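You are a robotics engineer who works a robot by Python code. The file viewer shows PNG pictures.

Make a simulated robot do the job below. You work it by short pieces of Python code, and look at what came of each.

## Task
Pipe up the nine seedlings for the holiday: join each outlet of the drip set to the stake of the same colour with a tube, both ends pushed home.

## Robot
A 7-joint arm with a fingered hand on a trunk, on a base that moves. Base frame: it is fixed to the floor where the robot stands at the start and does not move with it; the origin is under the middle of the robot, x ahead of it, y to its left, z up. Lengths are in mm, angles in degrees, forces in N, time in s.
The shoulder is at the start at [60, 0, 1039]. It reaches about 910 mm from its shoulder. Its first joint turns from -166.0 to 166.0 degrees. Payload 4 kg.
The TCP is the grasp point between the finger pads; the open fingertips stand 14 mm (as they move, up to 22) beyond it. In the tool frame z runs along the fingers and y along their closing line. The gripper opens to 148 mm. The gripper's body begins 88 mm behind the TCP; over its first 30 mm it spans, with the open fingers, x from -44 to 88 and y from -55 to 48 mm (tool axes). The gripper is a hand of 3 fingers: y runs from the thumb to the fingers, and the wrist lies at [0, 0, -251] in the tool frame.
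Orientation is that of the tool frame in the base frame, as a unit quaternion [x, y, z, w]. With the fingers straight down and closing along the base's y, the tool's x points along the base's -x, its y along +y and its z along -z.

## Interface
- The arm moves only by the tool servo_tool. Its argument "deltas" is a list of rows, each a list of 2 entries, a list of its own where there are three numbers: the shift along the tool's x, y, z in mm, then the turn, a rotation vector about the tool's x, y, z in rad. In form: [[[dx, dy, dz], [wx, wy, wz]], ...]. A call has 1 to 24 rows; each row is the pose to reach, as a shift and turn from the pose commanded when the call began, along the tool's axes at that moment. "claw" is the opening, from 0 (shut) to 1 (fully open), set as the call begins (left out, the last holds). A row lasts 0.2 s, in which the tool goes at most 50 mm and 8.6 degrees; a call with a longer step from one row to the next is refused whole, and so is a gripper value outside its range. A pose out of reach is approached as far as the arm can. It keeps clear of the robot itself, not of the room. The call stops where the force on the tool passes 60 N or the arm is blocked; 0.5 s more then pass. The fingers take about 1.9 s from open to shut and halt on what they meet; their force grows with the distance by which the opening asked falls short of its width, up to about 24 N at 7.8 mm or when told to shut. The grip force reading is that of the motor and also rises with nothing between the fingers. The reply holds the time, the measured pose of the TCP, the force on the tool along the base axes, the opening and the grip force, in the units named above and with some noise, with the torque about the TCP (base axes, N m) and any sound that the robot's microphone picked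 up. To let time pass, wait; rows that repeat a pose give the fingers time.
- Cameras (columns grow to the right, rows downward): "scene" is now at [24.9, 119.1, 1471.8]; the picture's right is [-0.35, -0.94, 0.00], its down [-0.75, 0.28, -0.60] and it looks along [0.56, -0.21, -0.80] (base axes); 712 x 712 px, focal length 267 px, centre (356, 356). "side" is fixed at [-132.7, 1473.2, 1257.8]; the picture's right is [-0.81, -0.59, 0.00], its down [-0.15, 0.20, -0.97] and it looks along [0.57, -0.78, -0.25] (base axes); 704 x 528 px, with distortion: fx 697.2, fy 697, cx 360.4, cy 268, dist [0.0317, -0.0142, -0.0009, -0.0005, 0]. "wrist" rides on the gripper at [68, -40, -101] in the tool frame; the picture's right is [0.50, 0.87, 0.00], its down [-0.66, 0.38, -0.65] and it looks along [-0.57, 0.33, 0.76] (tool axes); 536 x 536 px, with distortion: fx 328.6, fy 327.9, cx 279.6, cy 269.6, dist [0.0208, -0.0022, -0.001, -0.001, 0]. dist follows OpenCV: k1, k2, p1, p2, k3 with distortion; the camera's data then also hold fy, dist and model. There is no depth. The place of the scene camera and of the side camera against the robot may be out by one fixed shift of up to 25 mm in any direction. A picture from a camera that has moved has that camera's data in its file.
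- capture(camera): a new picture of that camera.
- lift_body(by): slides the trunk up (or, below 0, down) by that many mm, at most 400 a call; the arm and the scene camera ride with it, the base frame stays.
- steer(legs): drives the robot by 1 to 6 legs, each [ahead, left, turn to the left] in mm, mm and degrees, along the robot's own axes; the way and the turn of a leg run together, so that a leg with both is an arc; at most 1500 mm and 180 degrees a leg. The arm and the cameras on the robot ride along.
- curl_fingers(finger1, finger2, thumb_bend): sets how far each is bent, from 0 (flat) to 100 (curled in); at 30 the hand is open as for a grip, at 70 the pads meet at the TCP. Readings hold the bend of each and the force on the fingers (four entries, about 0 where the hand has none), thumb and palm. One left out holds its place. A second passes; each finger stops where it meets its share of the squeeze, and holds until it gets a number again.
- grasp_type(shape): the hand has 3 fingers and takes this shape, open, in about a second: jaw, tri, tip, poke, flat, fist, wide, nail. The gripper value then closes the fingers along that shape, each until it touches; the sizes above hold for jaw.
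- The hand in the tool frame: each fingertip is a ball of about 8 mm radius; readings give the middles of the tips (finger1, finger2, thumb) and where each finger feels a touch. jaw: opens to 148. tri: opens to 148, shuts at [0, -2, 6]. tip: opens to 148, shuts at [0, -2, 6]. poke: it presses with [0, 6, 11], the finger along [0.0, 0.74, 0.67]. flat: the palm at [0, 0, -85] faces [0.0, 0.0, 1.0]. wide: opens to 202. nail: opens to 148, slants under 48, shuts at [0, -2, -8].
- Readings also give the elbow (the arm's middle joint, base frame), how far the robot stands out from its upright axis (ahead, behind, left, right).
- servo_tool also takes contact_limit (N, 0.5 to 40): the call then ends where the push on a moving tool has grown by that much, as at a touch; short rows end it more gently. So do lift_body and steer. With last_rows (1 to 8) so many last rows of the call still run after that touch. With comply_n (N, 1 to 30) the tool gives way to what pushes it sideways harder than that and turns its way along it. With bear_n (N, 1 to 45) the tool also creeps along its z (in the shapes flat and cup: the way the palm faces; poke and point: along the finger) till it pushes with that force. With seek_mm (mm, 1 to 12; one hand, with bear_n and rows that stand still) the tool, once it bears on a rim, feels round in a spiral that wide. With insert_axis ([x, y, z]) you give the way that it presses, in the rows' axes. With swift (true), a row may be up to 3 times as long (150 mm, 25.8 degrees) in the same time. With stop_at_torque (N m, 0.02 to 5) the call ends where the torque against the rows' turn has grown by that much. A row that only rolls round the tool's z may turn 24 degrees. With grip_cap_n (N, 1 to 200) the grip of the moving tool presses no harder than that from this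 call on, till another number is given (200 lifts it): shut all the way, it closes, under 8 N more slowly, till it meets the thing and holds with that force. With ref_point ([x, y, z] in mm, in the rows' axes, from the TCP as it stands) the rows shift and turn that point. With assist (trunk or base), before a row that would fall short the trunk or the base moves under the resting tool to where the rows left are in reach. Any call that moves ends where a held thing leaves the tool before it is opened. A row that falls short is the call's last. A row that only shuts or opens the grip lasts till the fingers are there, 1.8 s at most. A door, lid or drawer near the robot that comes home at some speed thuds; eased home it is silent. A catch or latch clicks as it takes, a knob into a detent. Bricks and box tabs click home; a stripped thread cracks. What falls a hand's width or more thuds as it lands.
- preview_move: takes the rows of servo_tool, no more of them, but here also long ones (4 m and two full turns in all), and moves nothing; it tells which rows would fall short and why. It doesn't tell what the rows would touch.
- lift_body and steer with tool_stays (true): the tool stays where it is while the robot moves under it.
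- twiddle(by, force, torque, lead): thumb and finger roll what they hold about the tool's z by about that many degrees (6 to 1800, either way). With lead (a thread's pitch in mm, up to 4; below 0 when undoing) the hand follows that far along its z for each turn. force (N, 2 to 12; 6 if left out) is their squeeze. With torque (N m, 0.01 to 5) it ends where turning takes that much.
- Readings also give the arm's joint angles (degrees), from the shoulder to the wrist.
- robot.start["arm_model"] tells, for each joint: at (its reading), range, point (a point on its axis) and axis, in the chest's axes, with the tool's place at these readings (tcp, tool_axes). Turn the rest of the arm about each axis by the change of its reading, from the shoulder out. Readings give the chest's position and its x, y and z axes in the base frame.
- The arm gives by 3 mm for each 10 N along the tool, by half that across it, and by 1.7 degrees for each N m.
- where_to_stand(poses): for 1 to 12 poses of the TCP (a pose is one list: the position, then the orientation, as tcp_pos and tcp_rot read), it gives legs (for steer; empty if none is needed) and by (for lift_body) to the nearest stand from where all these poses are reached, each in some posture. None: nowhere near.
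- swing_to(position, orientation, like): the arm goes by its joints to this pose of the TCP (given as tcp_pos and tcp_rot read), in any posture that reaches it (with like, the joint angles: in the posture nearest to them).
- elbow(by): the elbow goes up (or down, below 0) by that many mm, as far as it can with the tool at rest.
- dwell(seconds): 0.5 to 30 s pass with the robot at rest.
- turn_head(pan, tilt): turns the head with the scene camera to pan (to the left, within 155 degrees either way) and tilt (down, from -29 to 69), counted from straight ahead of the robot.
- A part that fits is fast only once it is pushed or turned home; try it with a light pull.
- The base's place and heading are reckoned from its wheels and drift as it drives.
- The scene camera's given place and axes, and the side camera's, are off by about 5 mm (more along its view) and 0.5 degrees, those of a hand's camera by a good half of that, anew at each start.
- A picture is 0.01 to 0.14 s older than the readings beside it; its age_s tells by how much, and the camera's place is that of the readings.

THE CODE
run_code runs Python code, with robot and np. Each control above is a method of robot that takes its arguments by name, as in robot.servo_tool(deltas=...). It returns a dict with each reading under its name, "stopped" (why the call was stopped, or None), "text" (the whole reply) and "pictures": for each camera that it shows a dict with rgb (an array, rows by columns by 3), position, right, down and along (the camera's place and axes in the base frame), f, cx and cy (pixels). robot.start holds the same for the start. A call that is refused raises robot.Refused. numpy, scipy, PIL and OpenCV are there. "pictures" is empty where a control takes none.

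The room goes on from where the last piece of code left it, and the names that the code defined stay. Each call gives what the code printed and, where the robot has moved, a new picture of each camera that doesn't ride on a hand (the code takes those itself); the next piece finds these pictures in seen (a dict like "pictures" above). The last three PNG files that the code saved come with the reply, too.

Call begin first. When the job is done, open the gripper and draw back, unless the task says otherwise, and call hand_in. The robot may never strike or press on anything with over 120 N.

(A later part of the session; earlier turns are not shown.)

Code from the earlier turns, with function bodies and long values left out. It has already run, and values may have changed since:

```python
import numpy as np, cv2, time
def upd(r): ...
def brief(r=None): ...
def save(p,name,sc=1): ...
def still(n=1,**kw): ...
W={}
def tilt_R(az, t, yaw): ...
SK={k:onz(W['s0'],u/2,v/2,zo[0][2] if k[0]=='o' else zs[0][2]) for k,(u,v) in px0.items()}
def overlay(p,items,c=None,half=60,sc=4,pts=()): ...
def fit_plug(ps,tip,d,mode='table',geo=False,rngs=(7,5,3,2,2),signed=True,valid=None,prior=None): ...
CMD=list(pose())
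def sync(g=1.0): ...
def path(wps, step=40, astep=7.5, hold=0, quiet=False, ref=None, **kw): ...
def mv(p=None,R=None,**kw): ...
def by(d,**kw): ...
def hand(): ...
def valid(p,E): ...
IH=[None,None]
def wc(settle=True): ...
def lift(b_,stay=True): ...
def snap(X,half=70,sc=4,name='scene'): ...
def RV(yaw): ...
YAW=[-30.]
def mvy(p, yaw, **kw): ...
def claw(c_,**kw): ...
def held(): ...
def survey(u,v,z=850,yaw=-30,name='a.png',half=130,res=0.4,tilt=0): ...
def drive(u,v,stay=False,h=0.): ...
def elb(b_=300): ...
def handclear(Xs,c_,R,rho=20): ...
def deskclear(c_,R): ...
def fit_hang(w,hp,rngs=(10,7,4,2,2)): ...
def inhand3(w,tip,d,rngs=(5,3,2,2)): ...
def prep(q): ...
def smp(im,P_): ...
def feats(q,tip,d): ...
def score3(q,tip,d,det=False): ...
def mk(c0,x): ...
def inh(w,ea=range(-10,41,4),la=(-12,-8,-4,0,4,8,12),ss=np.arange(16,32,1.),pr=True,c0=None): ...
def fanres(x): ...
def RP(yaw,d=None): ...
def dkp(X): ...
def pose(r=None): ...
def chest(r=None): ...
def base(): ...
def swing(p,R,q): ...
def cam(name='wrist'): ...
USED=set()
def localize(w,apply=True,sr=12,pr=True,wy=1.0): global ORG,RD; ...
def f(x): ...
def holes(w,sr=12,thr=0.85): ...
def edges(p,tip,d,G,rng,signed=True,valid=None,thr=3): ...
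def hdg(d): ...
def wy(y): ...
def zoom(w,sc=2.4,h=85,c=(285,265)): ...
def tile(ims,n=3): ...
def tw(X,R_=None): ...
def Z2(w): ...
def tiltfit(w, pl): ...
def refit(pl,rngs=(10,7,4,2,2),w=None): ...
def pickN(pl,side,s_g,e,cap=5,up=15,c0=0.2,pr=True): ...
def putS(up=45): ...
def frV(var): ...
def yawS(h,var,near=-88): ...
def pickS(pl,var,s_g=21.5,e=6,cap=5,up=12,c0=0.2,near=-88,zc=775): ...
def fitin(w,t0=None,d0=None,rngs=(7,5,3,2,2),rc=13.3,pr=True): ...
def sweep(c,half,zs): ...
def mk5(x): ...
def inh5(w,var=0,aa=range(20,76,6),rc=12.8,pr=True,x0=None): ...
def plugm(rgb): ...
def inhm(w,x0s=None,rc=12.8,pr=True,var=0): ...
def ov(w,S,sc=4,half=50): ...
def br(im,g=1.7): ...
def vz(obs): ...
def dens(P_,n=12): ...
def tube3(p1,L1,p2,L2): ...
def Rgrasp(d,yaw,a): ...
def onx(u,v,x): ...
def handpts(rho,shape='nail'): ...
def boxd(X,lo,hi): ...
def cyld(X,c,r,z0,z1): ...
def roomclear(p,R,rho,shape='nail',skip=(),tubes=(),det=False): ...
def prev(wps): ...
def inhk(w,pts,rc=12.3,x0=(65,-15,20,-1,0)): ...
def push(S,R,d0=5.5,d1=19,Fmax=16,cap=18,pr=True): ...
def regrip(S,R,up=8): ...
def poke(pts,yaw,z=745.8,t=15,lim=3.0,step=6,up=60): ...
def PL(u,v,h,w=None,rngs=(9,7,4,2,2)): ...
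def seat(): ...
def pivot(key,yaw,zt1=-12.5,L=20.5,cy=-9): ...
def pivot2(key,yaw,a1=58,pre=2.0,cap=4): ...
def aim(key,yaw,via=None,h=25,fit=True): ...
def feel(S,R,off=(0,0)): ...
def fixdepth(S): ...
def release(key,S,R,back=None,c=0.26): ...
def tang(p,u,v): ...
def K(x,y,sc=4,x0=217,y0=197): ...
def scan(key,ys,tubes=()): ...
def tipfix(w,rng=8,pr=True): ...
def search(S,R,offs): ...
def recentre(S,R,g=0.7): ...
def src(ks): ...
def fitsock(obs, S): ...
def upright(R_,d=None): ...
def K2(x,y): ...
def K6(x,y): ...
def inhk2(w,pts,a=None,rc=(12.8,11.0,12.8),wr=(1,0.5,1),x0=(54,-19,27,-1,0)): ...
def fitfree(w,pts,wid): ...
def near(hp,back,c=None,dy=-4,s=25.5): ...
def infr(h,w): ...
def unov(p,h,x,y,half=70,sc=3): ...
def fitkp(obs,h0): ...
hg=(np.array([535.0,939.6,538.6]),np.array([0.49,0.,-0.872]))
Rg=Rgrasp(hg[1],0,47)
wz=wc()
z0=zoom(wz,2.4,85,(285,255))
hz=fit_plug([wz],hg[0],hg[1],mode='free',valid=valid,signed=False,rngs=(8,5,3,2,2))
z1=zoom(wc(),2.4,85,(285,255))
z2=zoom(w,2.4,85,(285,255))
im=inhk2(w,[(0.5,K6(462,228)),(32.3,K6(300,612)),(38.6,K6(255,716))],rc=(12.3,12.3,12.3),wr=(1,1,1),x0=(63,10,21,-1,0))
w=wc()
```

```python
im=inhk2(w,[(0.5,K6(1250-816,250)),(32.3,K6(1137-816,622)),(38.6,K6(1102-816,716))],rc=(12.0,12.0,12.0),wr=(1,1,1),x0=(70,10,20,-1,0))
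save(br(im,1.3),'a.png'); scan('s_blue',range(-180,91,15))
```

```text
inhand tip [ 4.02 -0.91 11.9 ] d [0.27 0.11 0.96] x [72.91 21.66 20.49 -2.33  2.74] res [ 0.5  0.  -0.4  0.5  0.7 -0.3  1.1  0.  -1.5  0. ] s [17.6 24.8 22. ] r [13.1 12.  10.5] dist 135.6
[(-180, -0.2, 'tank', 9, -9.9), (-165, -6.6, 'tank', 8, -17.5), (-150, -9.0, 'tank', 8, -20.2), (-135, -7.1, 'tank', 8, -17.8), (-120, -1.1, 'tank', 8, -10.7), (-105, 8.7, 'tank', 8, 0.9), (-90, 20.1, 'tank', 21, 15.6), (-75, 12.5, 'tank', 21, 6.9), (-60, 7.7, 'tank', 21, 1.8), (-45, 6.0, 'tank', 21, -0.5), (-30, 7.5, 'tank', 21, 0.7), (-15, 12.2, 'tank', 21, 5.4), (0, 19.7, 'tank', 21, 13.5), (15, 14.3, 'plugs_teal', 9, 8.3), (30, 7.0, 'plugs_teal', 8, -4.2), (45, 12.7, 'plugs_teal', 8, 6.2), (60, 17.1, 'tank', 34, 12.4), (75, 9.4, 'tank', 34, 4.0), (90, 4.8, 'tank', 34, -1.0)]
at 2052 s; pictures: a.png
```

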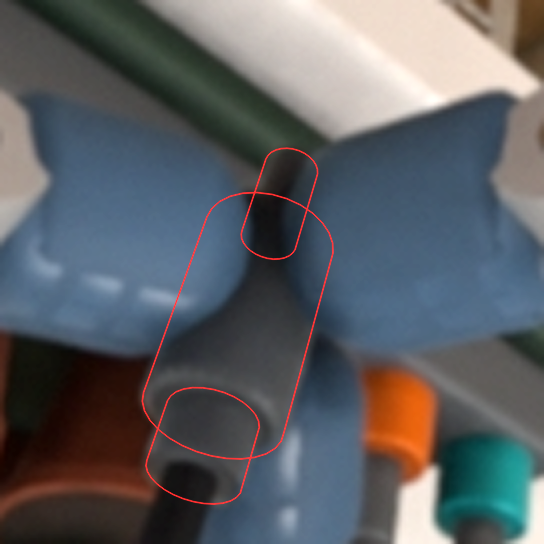

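```python
S=SK['s_blue']; R=RP(57); YAW[0]=57
r=path([([430,980,930],tilt_R(200,15,25)),([540,990,945],tilt_R(220,15,42))],ref=IH[0],step=18,astep=4,quiet=True)
drive(110,775,stay=True); hand()
r=path([([640,1030,925],R),([712,1080,890],R)],ref=IH[0],step=5,astep=4,contact_limit=3); hand()
w=wc(); localize(w)
if held():
    mv(S+[0,0,16],R,ref=IH[0],step=8,quiet=True); w=wc(); localize(w); hand()
save(w,'a.png',1.3); save(tile([br(zoom(w,6,68,(285,255)),1.5),snap([640,1090,880],120,3,'side')],2),'b.png')
```

```text
base (array([111.31, 776.51]), 0.1725602099428052) None
  tips [[9.8, 4.0, -8.7], [-11.5, 4.5, -10.2], [-0.1, -13.6, -8.5]] ff [5.5, 6.1, 0.1, 0.0, 7.7, 0.0] gf 9.2 touch [[5.2, 1.1, -5.7], [-6.9, 1.6, -10.2], [0.1, -8.9, -9.1]] F [-0.11 -0.26 -0.5 ]
t 2066.7 pos [ 711.42 1081.23  903.66] F [ 0.07 -0.19 -0.4 ] w 8.7 gf 9.1 q [-43, 41, -23, 78, 24, 48, -133] stop None 
  tips [[9.3, 4.3, -8.6], [-9.3, 4.7, -9.3], [0.1, -11.9, -9.3]] ff [8.0, 7.1, 0.0, 0.0, 6.1, 0.1] gf 9.1 touch [[4.7, 1.7, -6.4], [-5.9, 1.3, -10.2], [-0.1, -9.0, -8.9]] F [ 0.07 -0.19 -0.4 ]
loc n 1 shift [-1.71 -1.4  -0.   -0.  ] res 0.0
loc n 1 shift [-0.43  0.06 -0.    0.  ] res 0.0
  tips [[9.3, 4.3, -8.6], [-9.3, 4.7, -9.3], [0.1, -11.9, -9.3]] ff [8.1, 7.1, 0.0, 0.1, 6.1, 0.0] gf 8.4 touch [[4.3, 2.3, -6.1], [-5.7, 1.8, -9.0], [-0.2, -9.3, -8.2]] F [ 0.63 -0.5  -1.1 ]
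at 2069 s; pictures: scene, side, a.png, b.png
```

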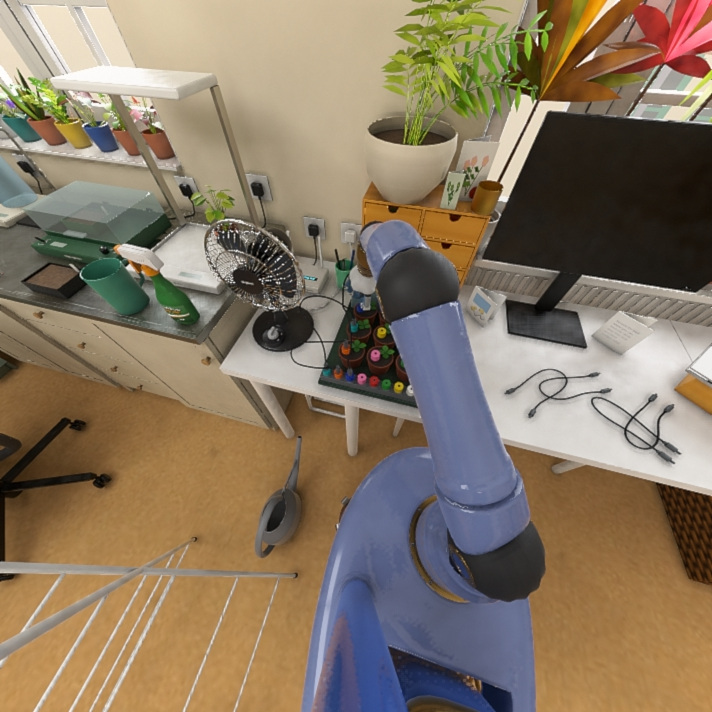

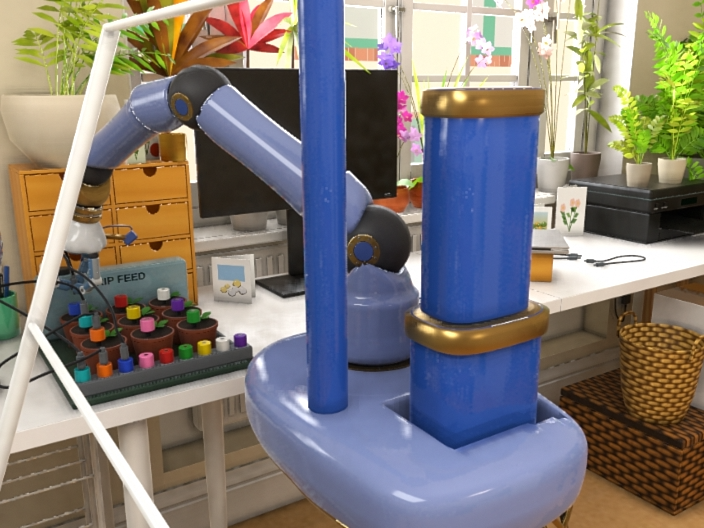

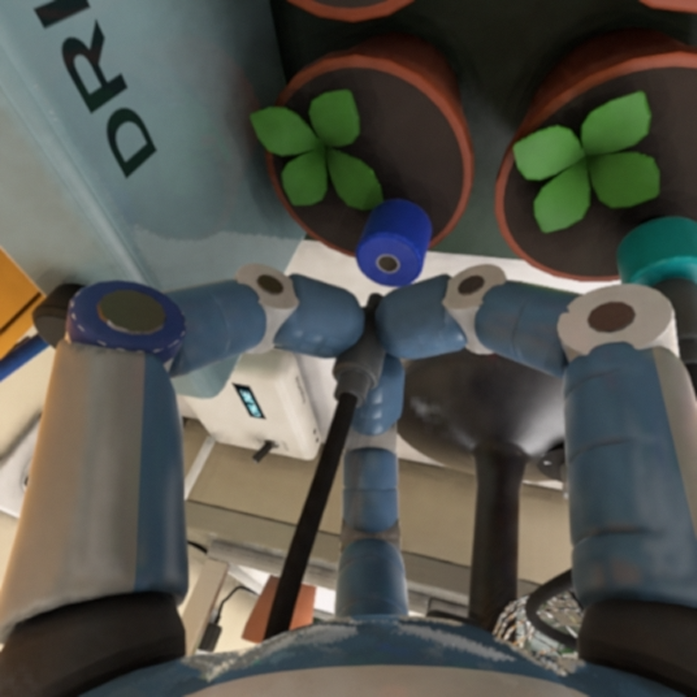

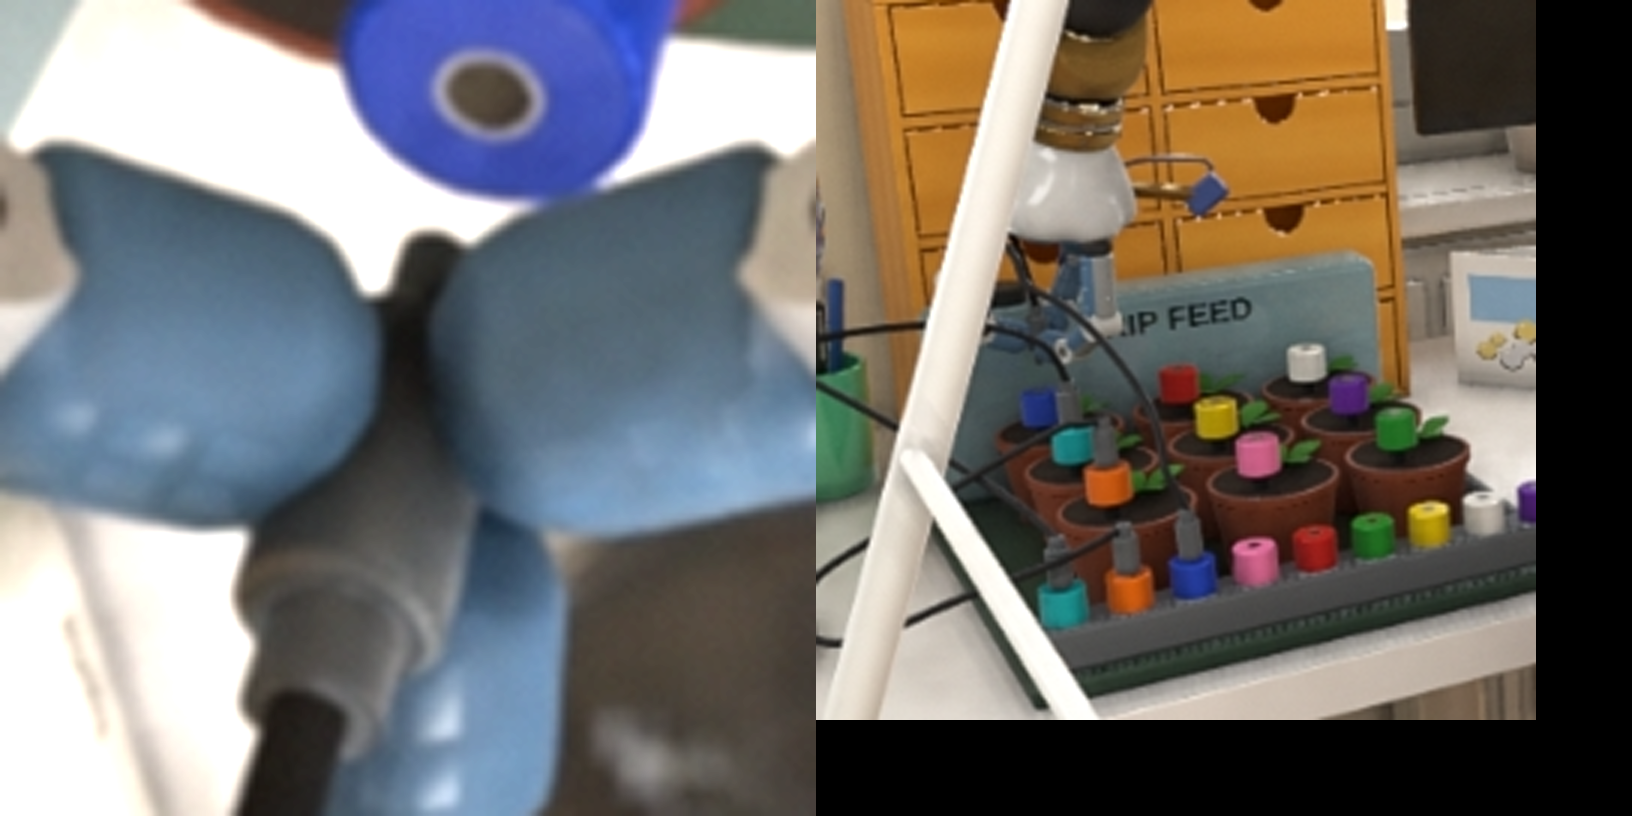

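```python
im=inhk2(w,[(0.5,K6(433,259)),(32.3,K6(341,624)),(38.6,K6(312,718))],rc=(11.3,11.3,11.3),wr=(1,1,1),x0=(72,10,20,-1,0))
R=RP(57)
mv(S+[0,0,8],R,ref=IH[0],step=4,quiet=True); w=wc(); localize(w)
mv(S+[0,0,3],R,ref=IH[0],step=3,quiet=True); W['i']=w=wc(); i1=br(ov(w,S),1.3)
e,i2=feel(S,R); save(tile([br(im,1.2),i1,i2],3),'a.png')
```

```text
inhand tip [ 3.49 -0.71 11.62] d [0.22 0.09 0.97] x [76.11 22.24 20.24 -1.98  1.95] res [ 0.5  0.  -0.3  0.5  0.6 -0.3  0.9 -0.5 -2.   0. ] s [17.9 22.7 22.1] r [12.2 10.8  9.3] dist 135.6
no holes
t 2074.0 pos [ 728.95 1095.61  849.76] F [ 0.83 -0.75 -0.5 ] w 8.7 gf 9.2 q [-41, 50, -21, 70, 23, 50, -131] stop stopped in row 8: the force on the tool changed by as much as was asked; the commanded pose now lies on the row's line, as far along as the tool got 
tip [-0.45  1.42 -0.93] F [ 0.83 -0.75 -0.5 ]
at 2075 s; pictures: scene, side, a.png
```

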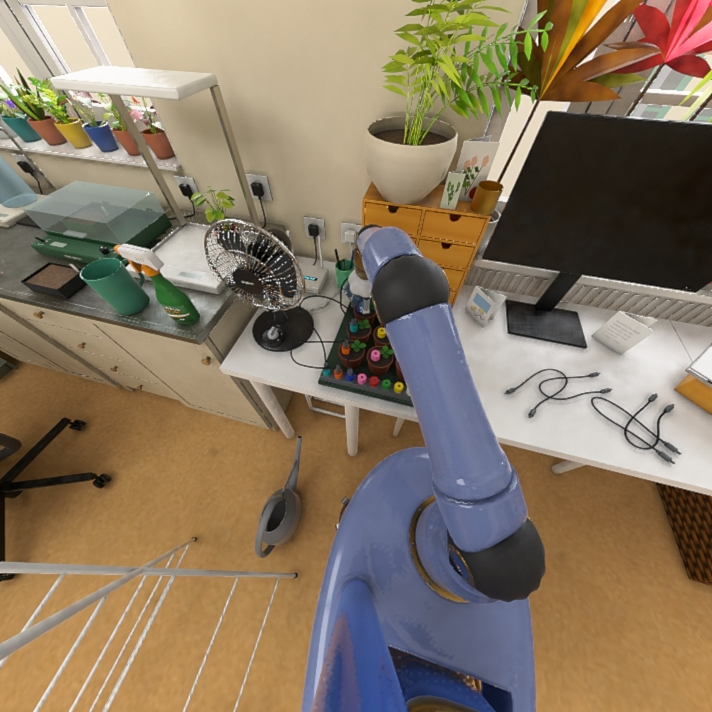

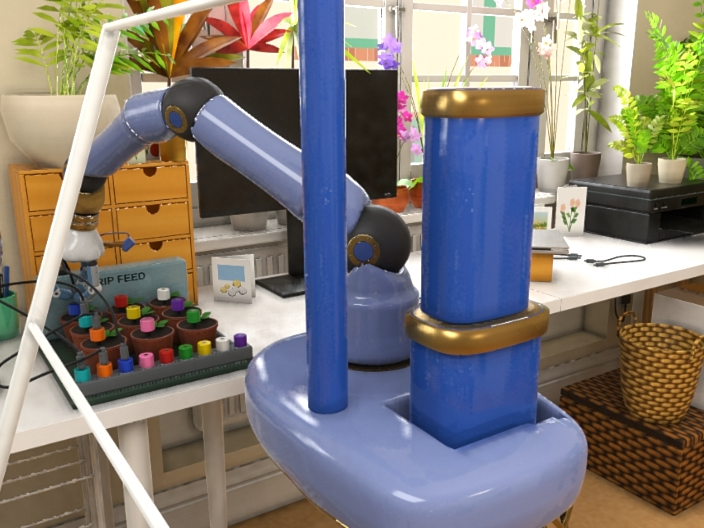

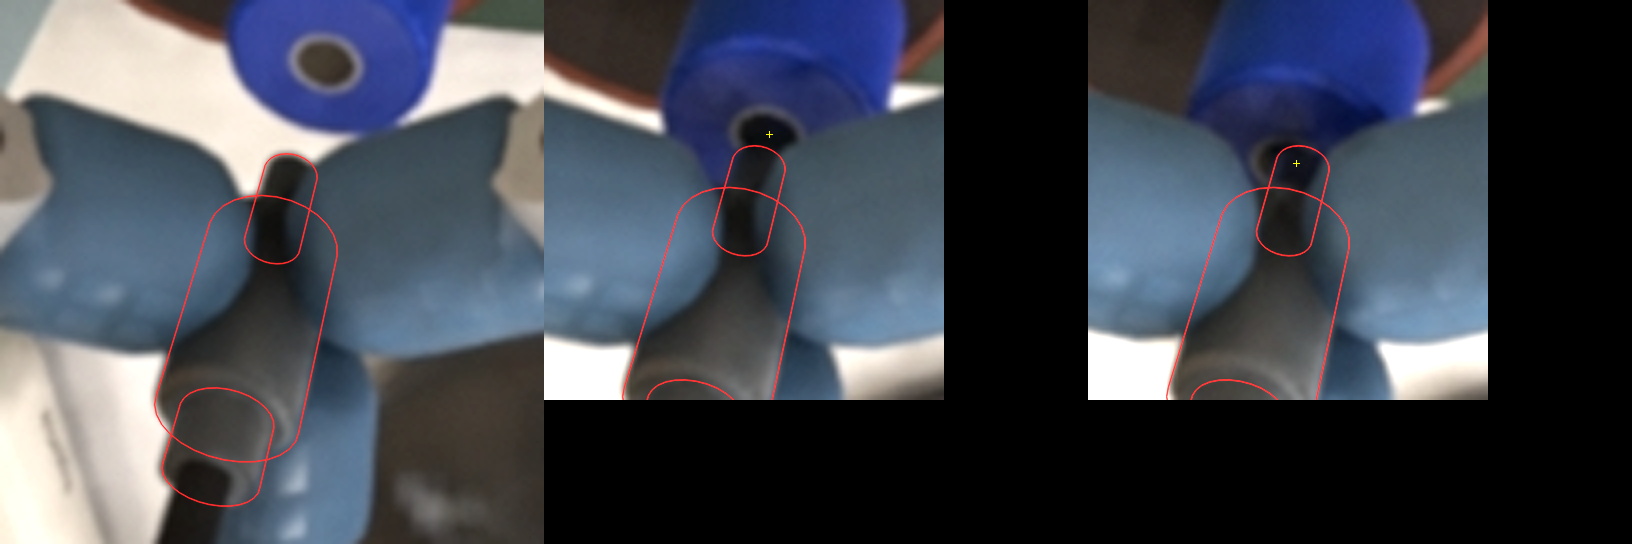

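```python
ok,ims=search(S,R,[(-0.6,-0.6),(-0.6,1.0),(-0.6,-2),(0.5,0)]); print(ok); save(tile(ims,4),'a.png')
```

```text
t 2078.4 pos [ 729.57 1094.03  847.86] F [0.9  2.07 0.5 ] w 8.5 gf 7.8 q [-41, 50, -21, 70, 23, 50, -131] stop stopped in row 10: the force on the tool changed by as much as was asked; the commanded pose now lies on the row's line, as far along as the tool got 
(-0.6, -0.6) tip [ 0.13 -0.16 -2.83]
True
at 2079 s; pictures: scene, side, a.png
```

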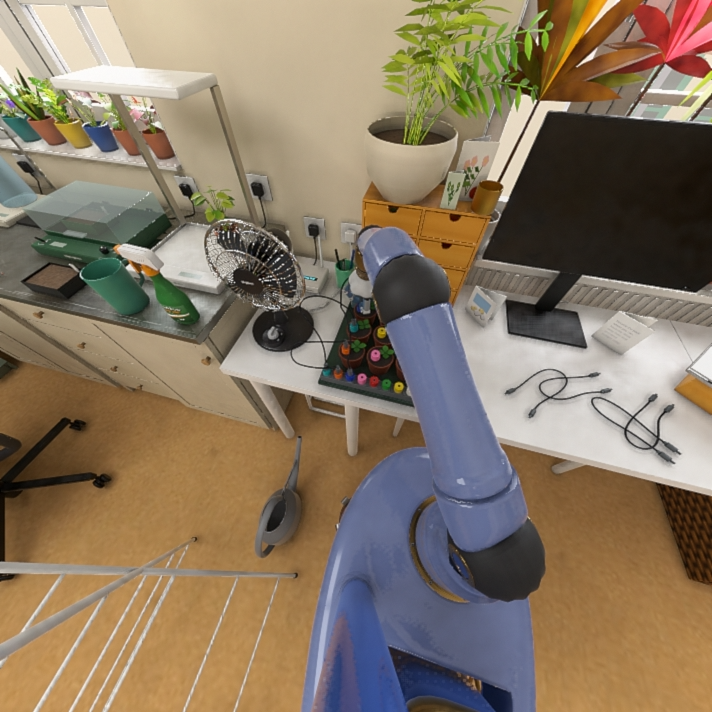

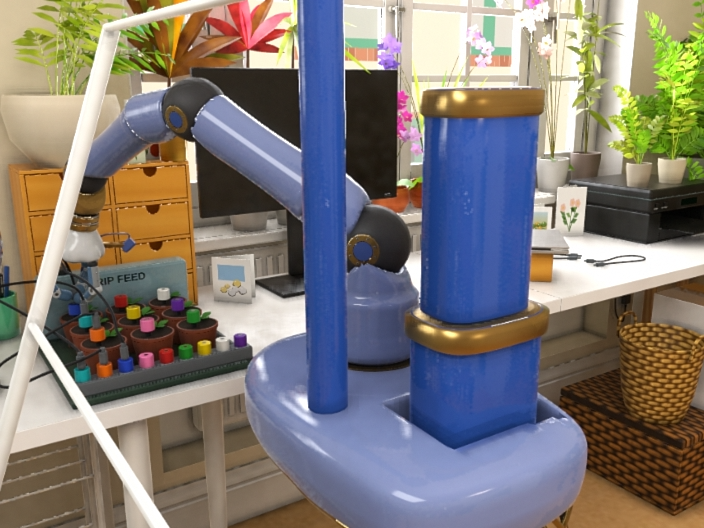

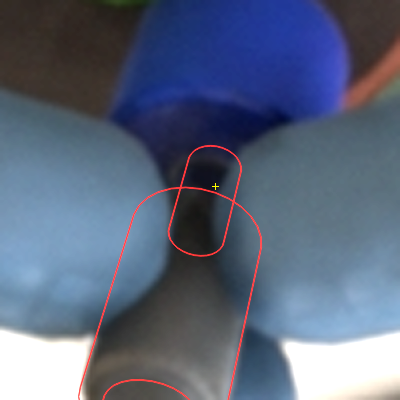

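```python
recentre(S,R); ok=push(S,R,d0=5.5,d1=18,Fmax=15,cap=16); w=wc(); save(br(zoom(w,4,68,(285,255)),1.4),'a.png')
```

```text
NO SNAP [(5.5, -2.6, 3.2), (7.0, -4.0, 3.7), (8.5, -4.4, 3.8), (10.0, -6.1, 4.6), (11.5, -6.5, 6.3), (13.0, -7.7, 8.4), (14.5, -8.2, 9.7), (16.0, -8.0, 10.4), (17.5, -10.1, 8.1)] F [-0.57  4.72  8.1 ]
  tips [[8.8, 4.0, -9.4], [-9.8, 4.9, -9.2], [0.0, -12.8, -8.7]] ff [19.2, 16.1, 0.0, 0.0, 17.3, 0.0] gf 16.2 touch [[5.3, 0.0, -6.2], [-7.3, 2.2, -8.3], [-1.0, -8.1, -6.2]] F [-0.57  4.72  8.1 ]
at 2085 s; pictures: scene, side, a.png
```

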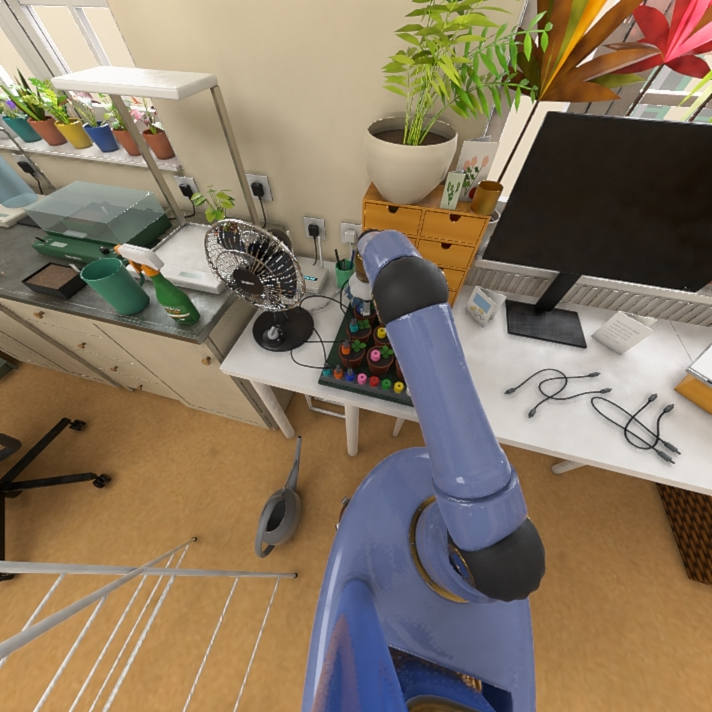

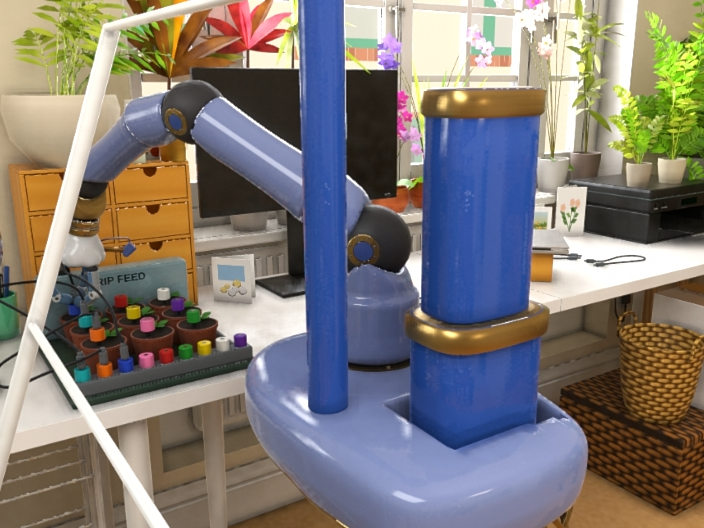

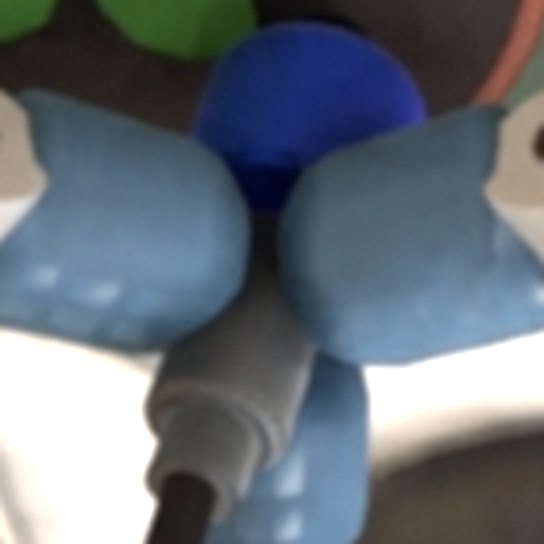

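```python
IH[0]=IH[0]-R.T@np.array([0,1.0,0]); ok=push(S,R,d0=18.5,d1=23,Fmax=15,cap=16); w=wc(); save(br(zoom(w,4,68,(285,255)),1.4),'a.png')
```

```text
NO SNAP [(18.5, -10.1, 11.4), (20.0, -10.3, 16.2)] F [-0.71  2.62 16.2 ]
  tips [[8.8, 4.0, -9.4], [-9.8, 4.9, -9.2], [0.0, -12.8, -8.7]] ff [28.2, 15.9, 0.0, 0.0, 18.9, 0.0] gf 15.7 touch [[6.4, 1.7, -4.6], [-7.1, 1.9, -9.2], [-2.0, -8.1, -5.8]] F [-0.71  2.62 16.2 ]
at 2087 s; pictures: scene, side, a.png
```

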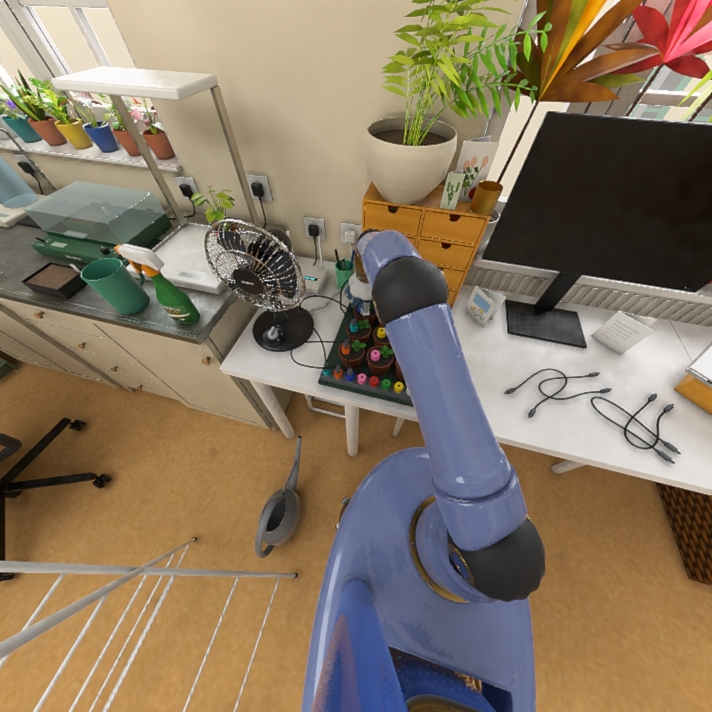

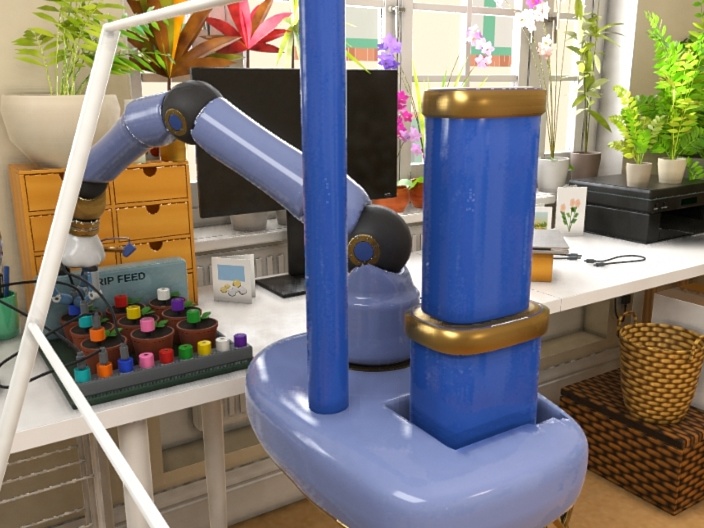

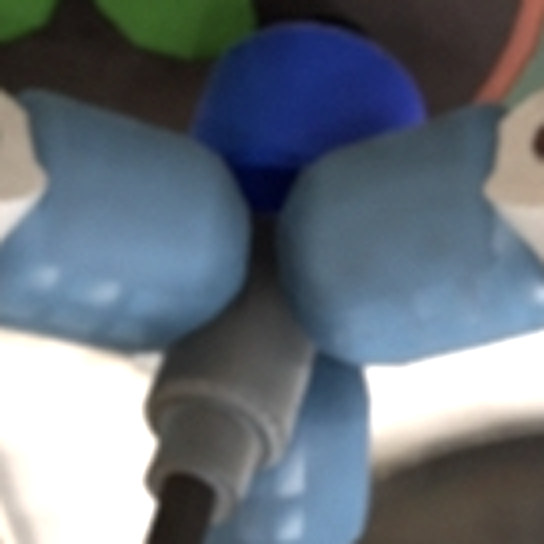

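```python
ims=regrip(S,R,6); ok=push(S,R,d0=11,d1=25,Fmax=17,cap=18); w=wc(); save(br(tile(ims+[zoom(w,2.4,85,(285,255))],3),1.4),'a.png')
```

```text
tips [[10.1, 5.7, -8.4], [-11.3, 7.4, -7.4], [-0.1, -11.8, -8.9]] ff [10.1, 10.5, 0.0, 0.1, 9.6, 0.0] gf 12.1 touch [[5.2, 2.6, -0.6], [-7.4, 3.2, -8.2], [-1.2, -7.4, -8.5]] F [-2.68 -0.3   0.4 ]
['heard: snap']
snap [(11.0, -8.9, -0.5), (12.5, -9.1, 4.6), (14.0, -9.7, 8.6), (15.5, -10.6, 7.5), (17.0, -12.1, 9.3)] F [-3.25 -3.21  9.3 ]
  tips [[10.0, 5.1, -7.5], [-10.4, 6.9, -9.3], [-0.1, -11.8, -8.9]] ff [18.7, 16.8, 0.1, 0.0, 18.3, 0.1] gf 17.9 touch [[5.1, 2.9, -1.2], [-6.7, 3.5, -9.2], [-0.7, -7.3, -6.8]] F [-3.25 -3.21  9.3 ]
at 2100 s; pictures: scene, side, a.png
```

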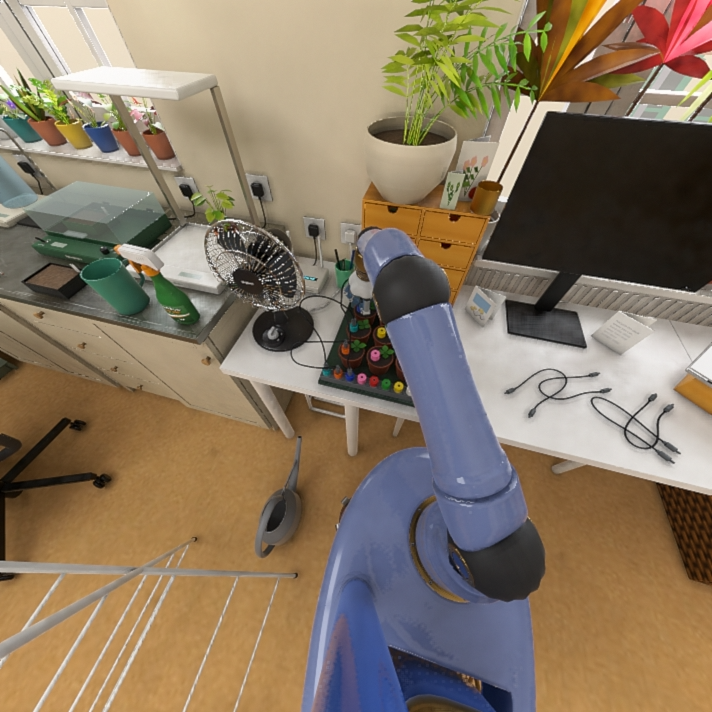

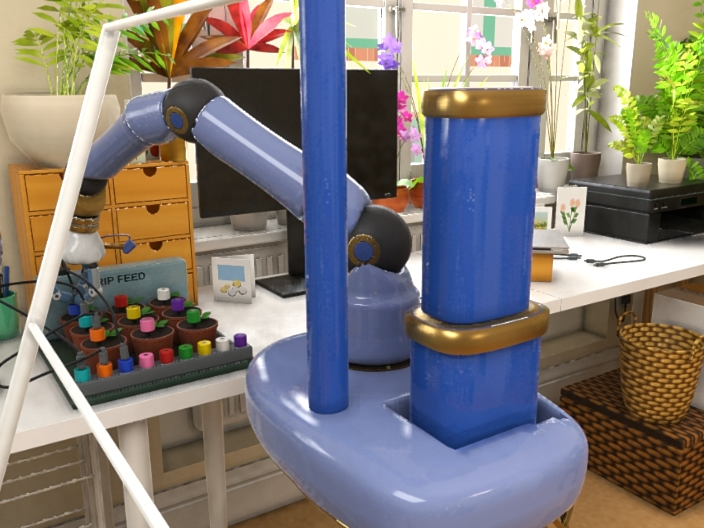

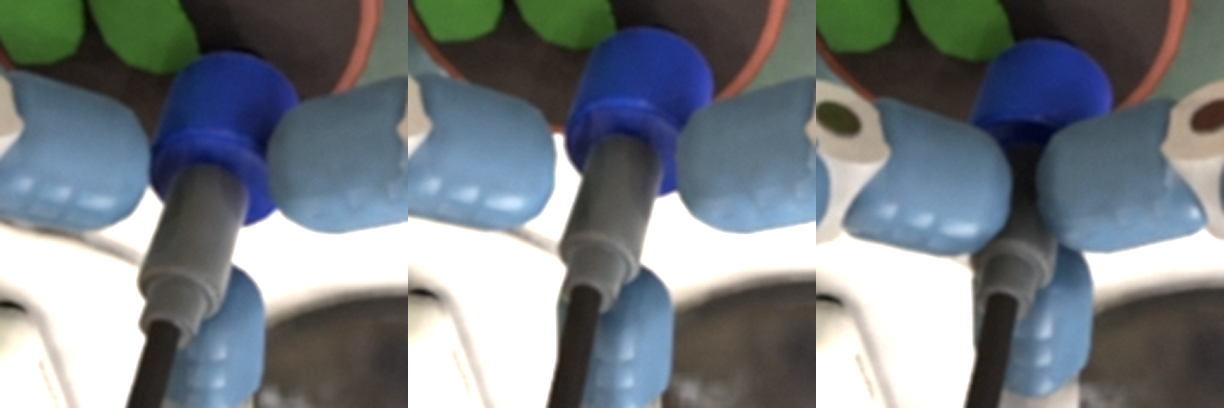

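```python
mv(S+[0,0,-12],R,ref=IH[0],step=2,hold=1,quiet=True)
claw(0.24,grip_cap_n=200); sync(); USED.add('s_blue')
r=by([-3,-3,28],step=6,contact_limit=4,quiet=True)
r=by([-45,-14,32],step=5,contact_limit=3,quiet=True); a1=snap([640,1090,900],100,3.5,'side')
if not r['stopped']: r=by([-50,-50,50],step=5,contact_limit=3,quiet=True)
a2=snap([640,1090,900],100,3.5,'side'); save(tile([a1,a2],2),'a.png'); save(wc(),'b.png',1.3)
```

```text
t 2103.8 pos [ 729.51 1092.82  854.06] F [-0.15 -0.7  -1.3 ] w 35.7 gf 0.2 q [-40, 50, -20, 70, 22, 50, -130] stop stopped in row 3: the force on the tool changed by as much as was asked; the commanded pose now lies on the row's line, as far along as the tool got 
t 2110.6 pos [ 643.59 1038.07  924.96] F [-0.41  0.49 -2.4 ] w 36.2 gf 0.0 q [-45, 28, -22, 95, 16, 47, -130] stop stopped in row 17: the force on the tool changed by as much as was asked; the commanded pose now lies on the row's line, as far along as the tool got
at 2111 s; pictures: scene, side, a.png, b.png
```

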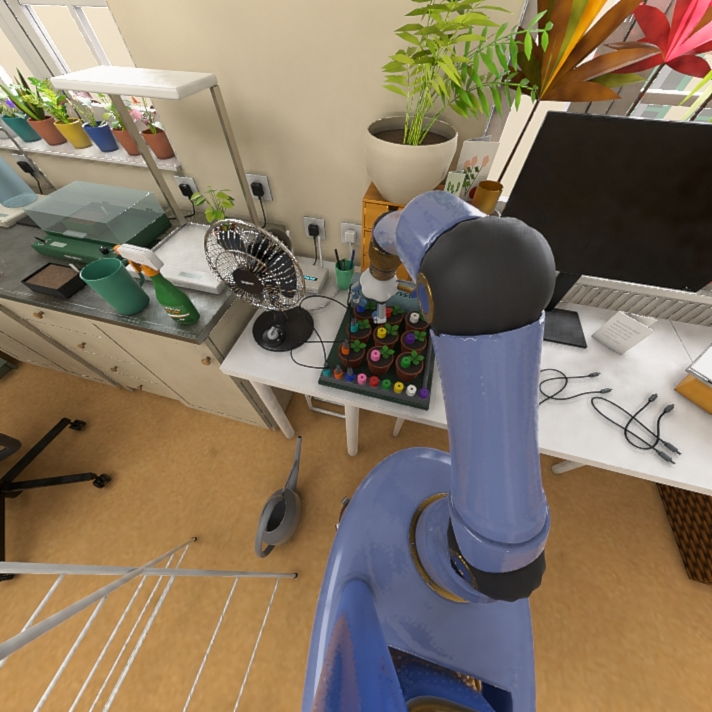

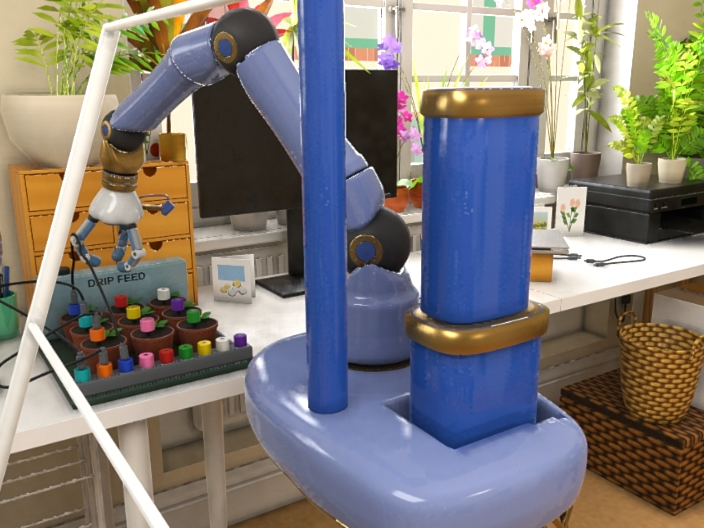

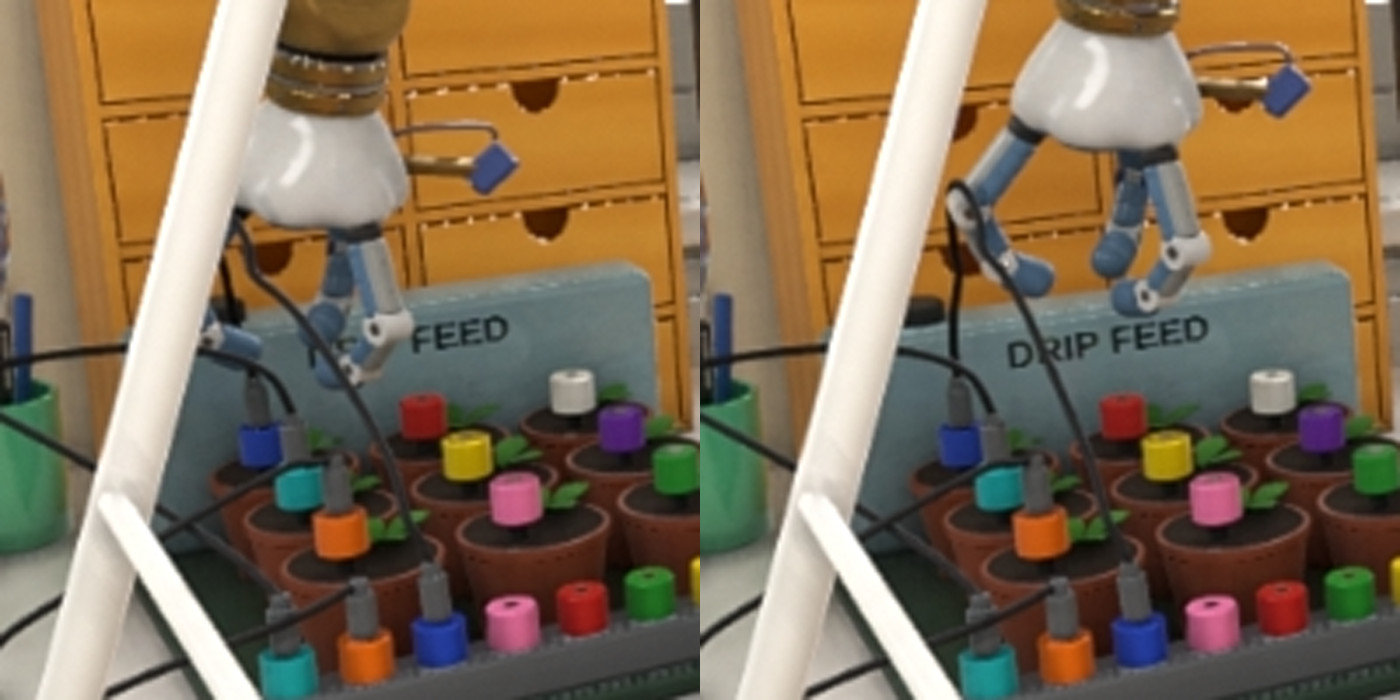

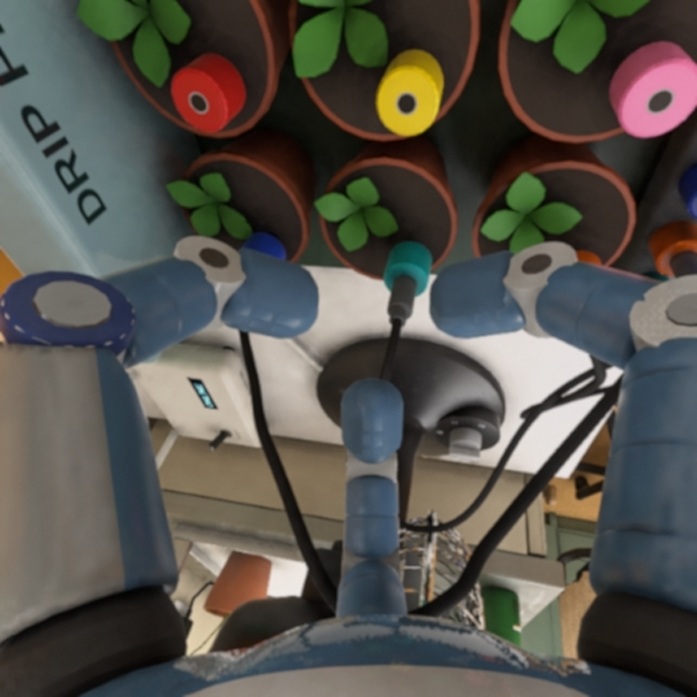

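```python
by([0,15,-15],step=6,quiet=True); claw(0.04)
r=mv(CMD[0]+[0,0,0],tilt_R(110,12,57),step=8,astep=3,contact_limit=3); a1=snap([640,1090,900],100,3.5,'side')
r=by([0,-25,45],step=5,contact_limit=3)
a2=snap([640,1090,900],100,3.5,'side'); save(tile([a1,a2],2),'a.png'); save(wc(),'b.png',1.3)
```

```text
t 2116.0 pos [ 641.94 1052.36  912.66] F [-0.58  0.1  -0.3 ] w 5.7 gf 0.0 q [-51, 42, -25, 74, 5, 69, -118] stop None 
t 2118.7 pos [ 640.96 1026.18  955.16] F [ 0.31 -1.06  0.3 ] w 5.7 gf 0.1 q [-49, 37, -26, 75, 4, 73, -120] stop None
at 2119 s; pictures: scene, side, a.png, b.png
```

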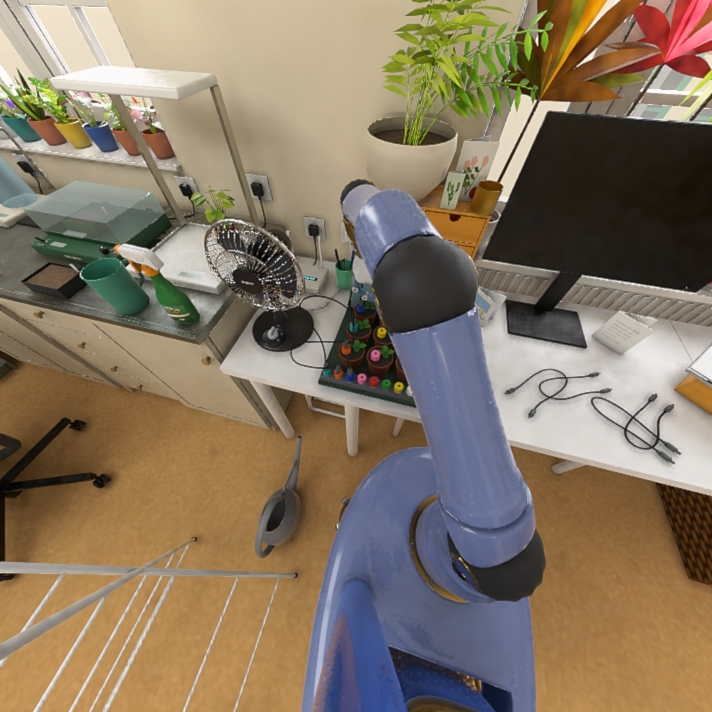

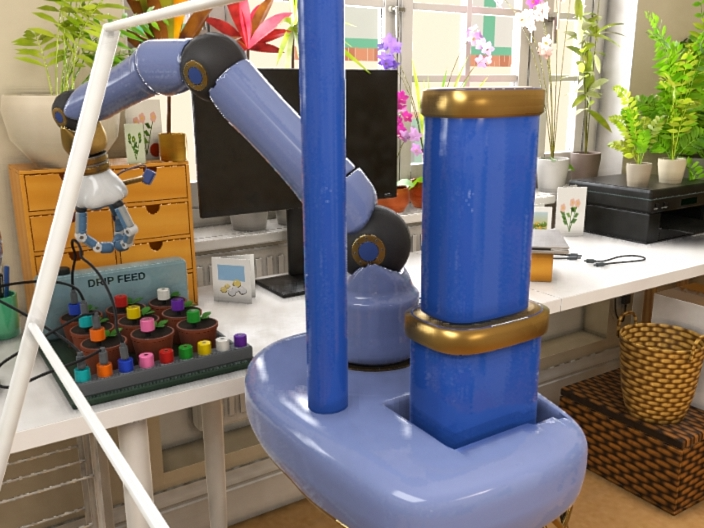

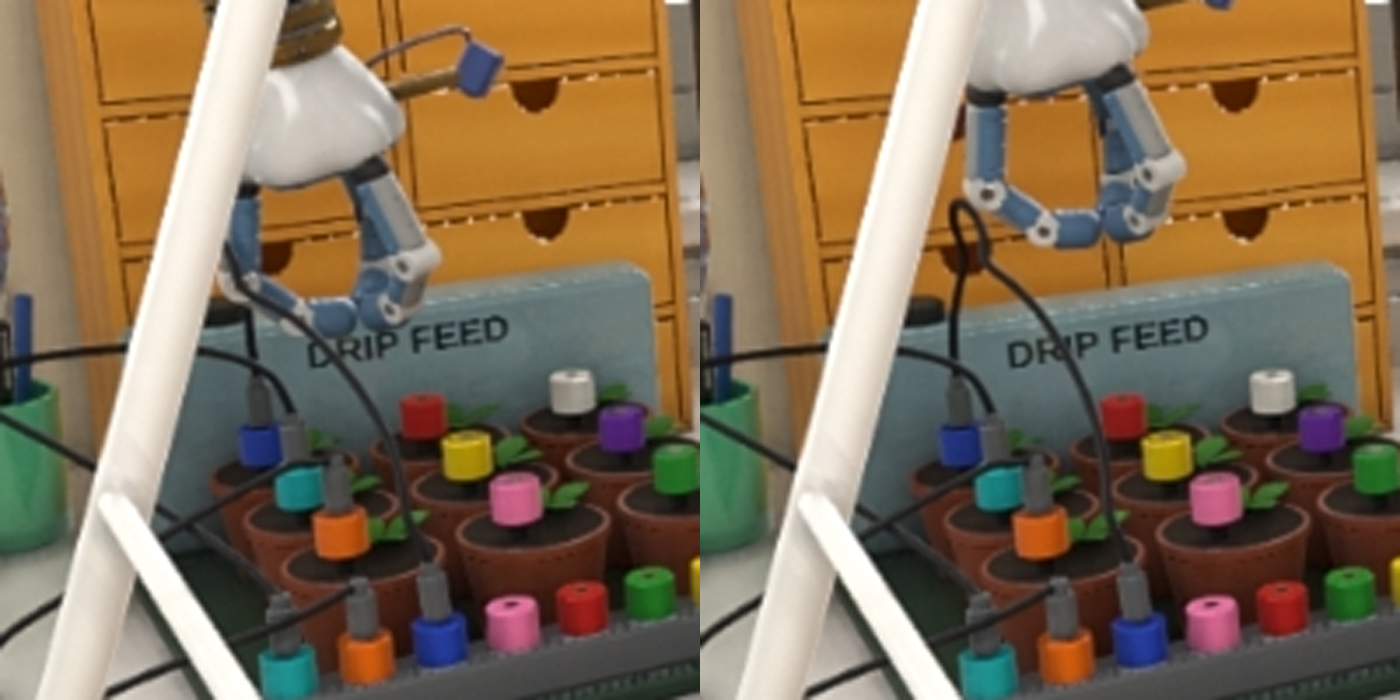

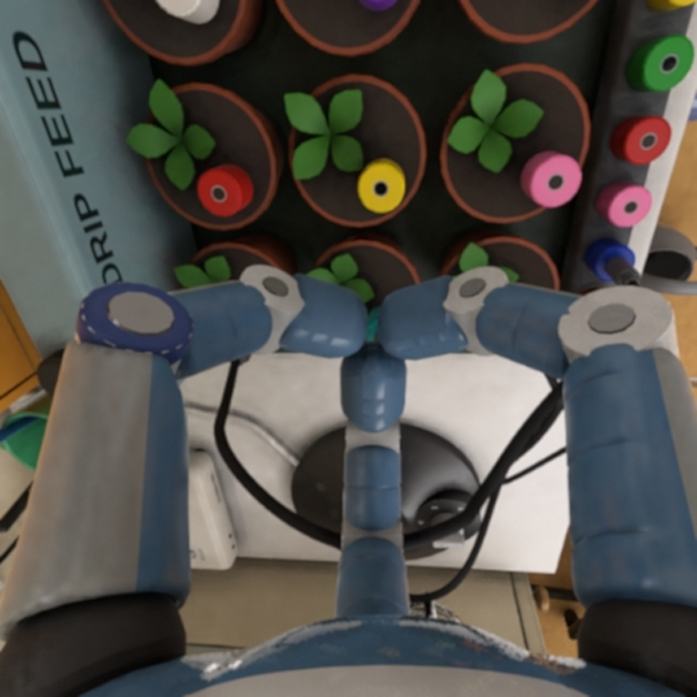

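```python
mv([600,900,980],RV(40),quiet=True); YAW[0]=40
mvy([560,700,950],-30,quiet=True)
drive(100,640)
elb(100)
survey(610,480,z=900,yaw=-30,half=190,res=0.45); brief(); save(W['a'],'b.png')
```

```text
base (array([ 99.31, 635.39]), 0.07252025978115739) None
t 2126.2 pos [546.49 560.16 949.66] F [-0.32 -0.56  0.9 ] w 5.7 gf 0.0 q [-14, 13, -29, 111, 7, 58, -78] stop None 
t 2129.1 pos [534.65 481.25 898.06] F [ 1.27  0.61 -0.5 ] w 118.2 gf 0.0 q [-2, 19, -30, 113, 12, 50, -94] stop None
at 2129 s; pictures: scene, side, a.png, b.png
```

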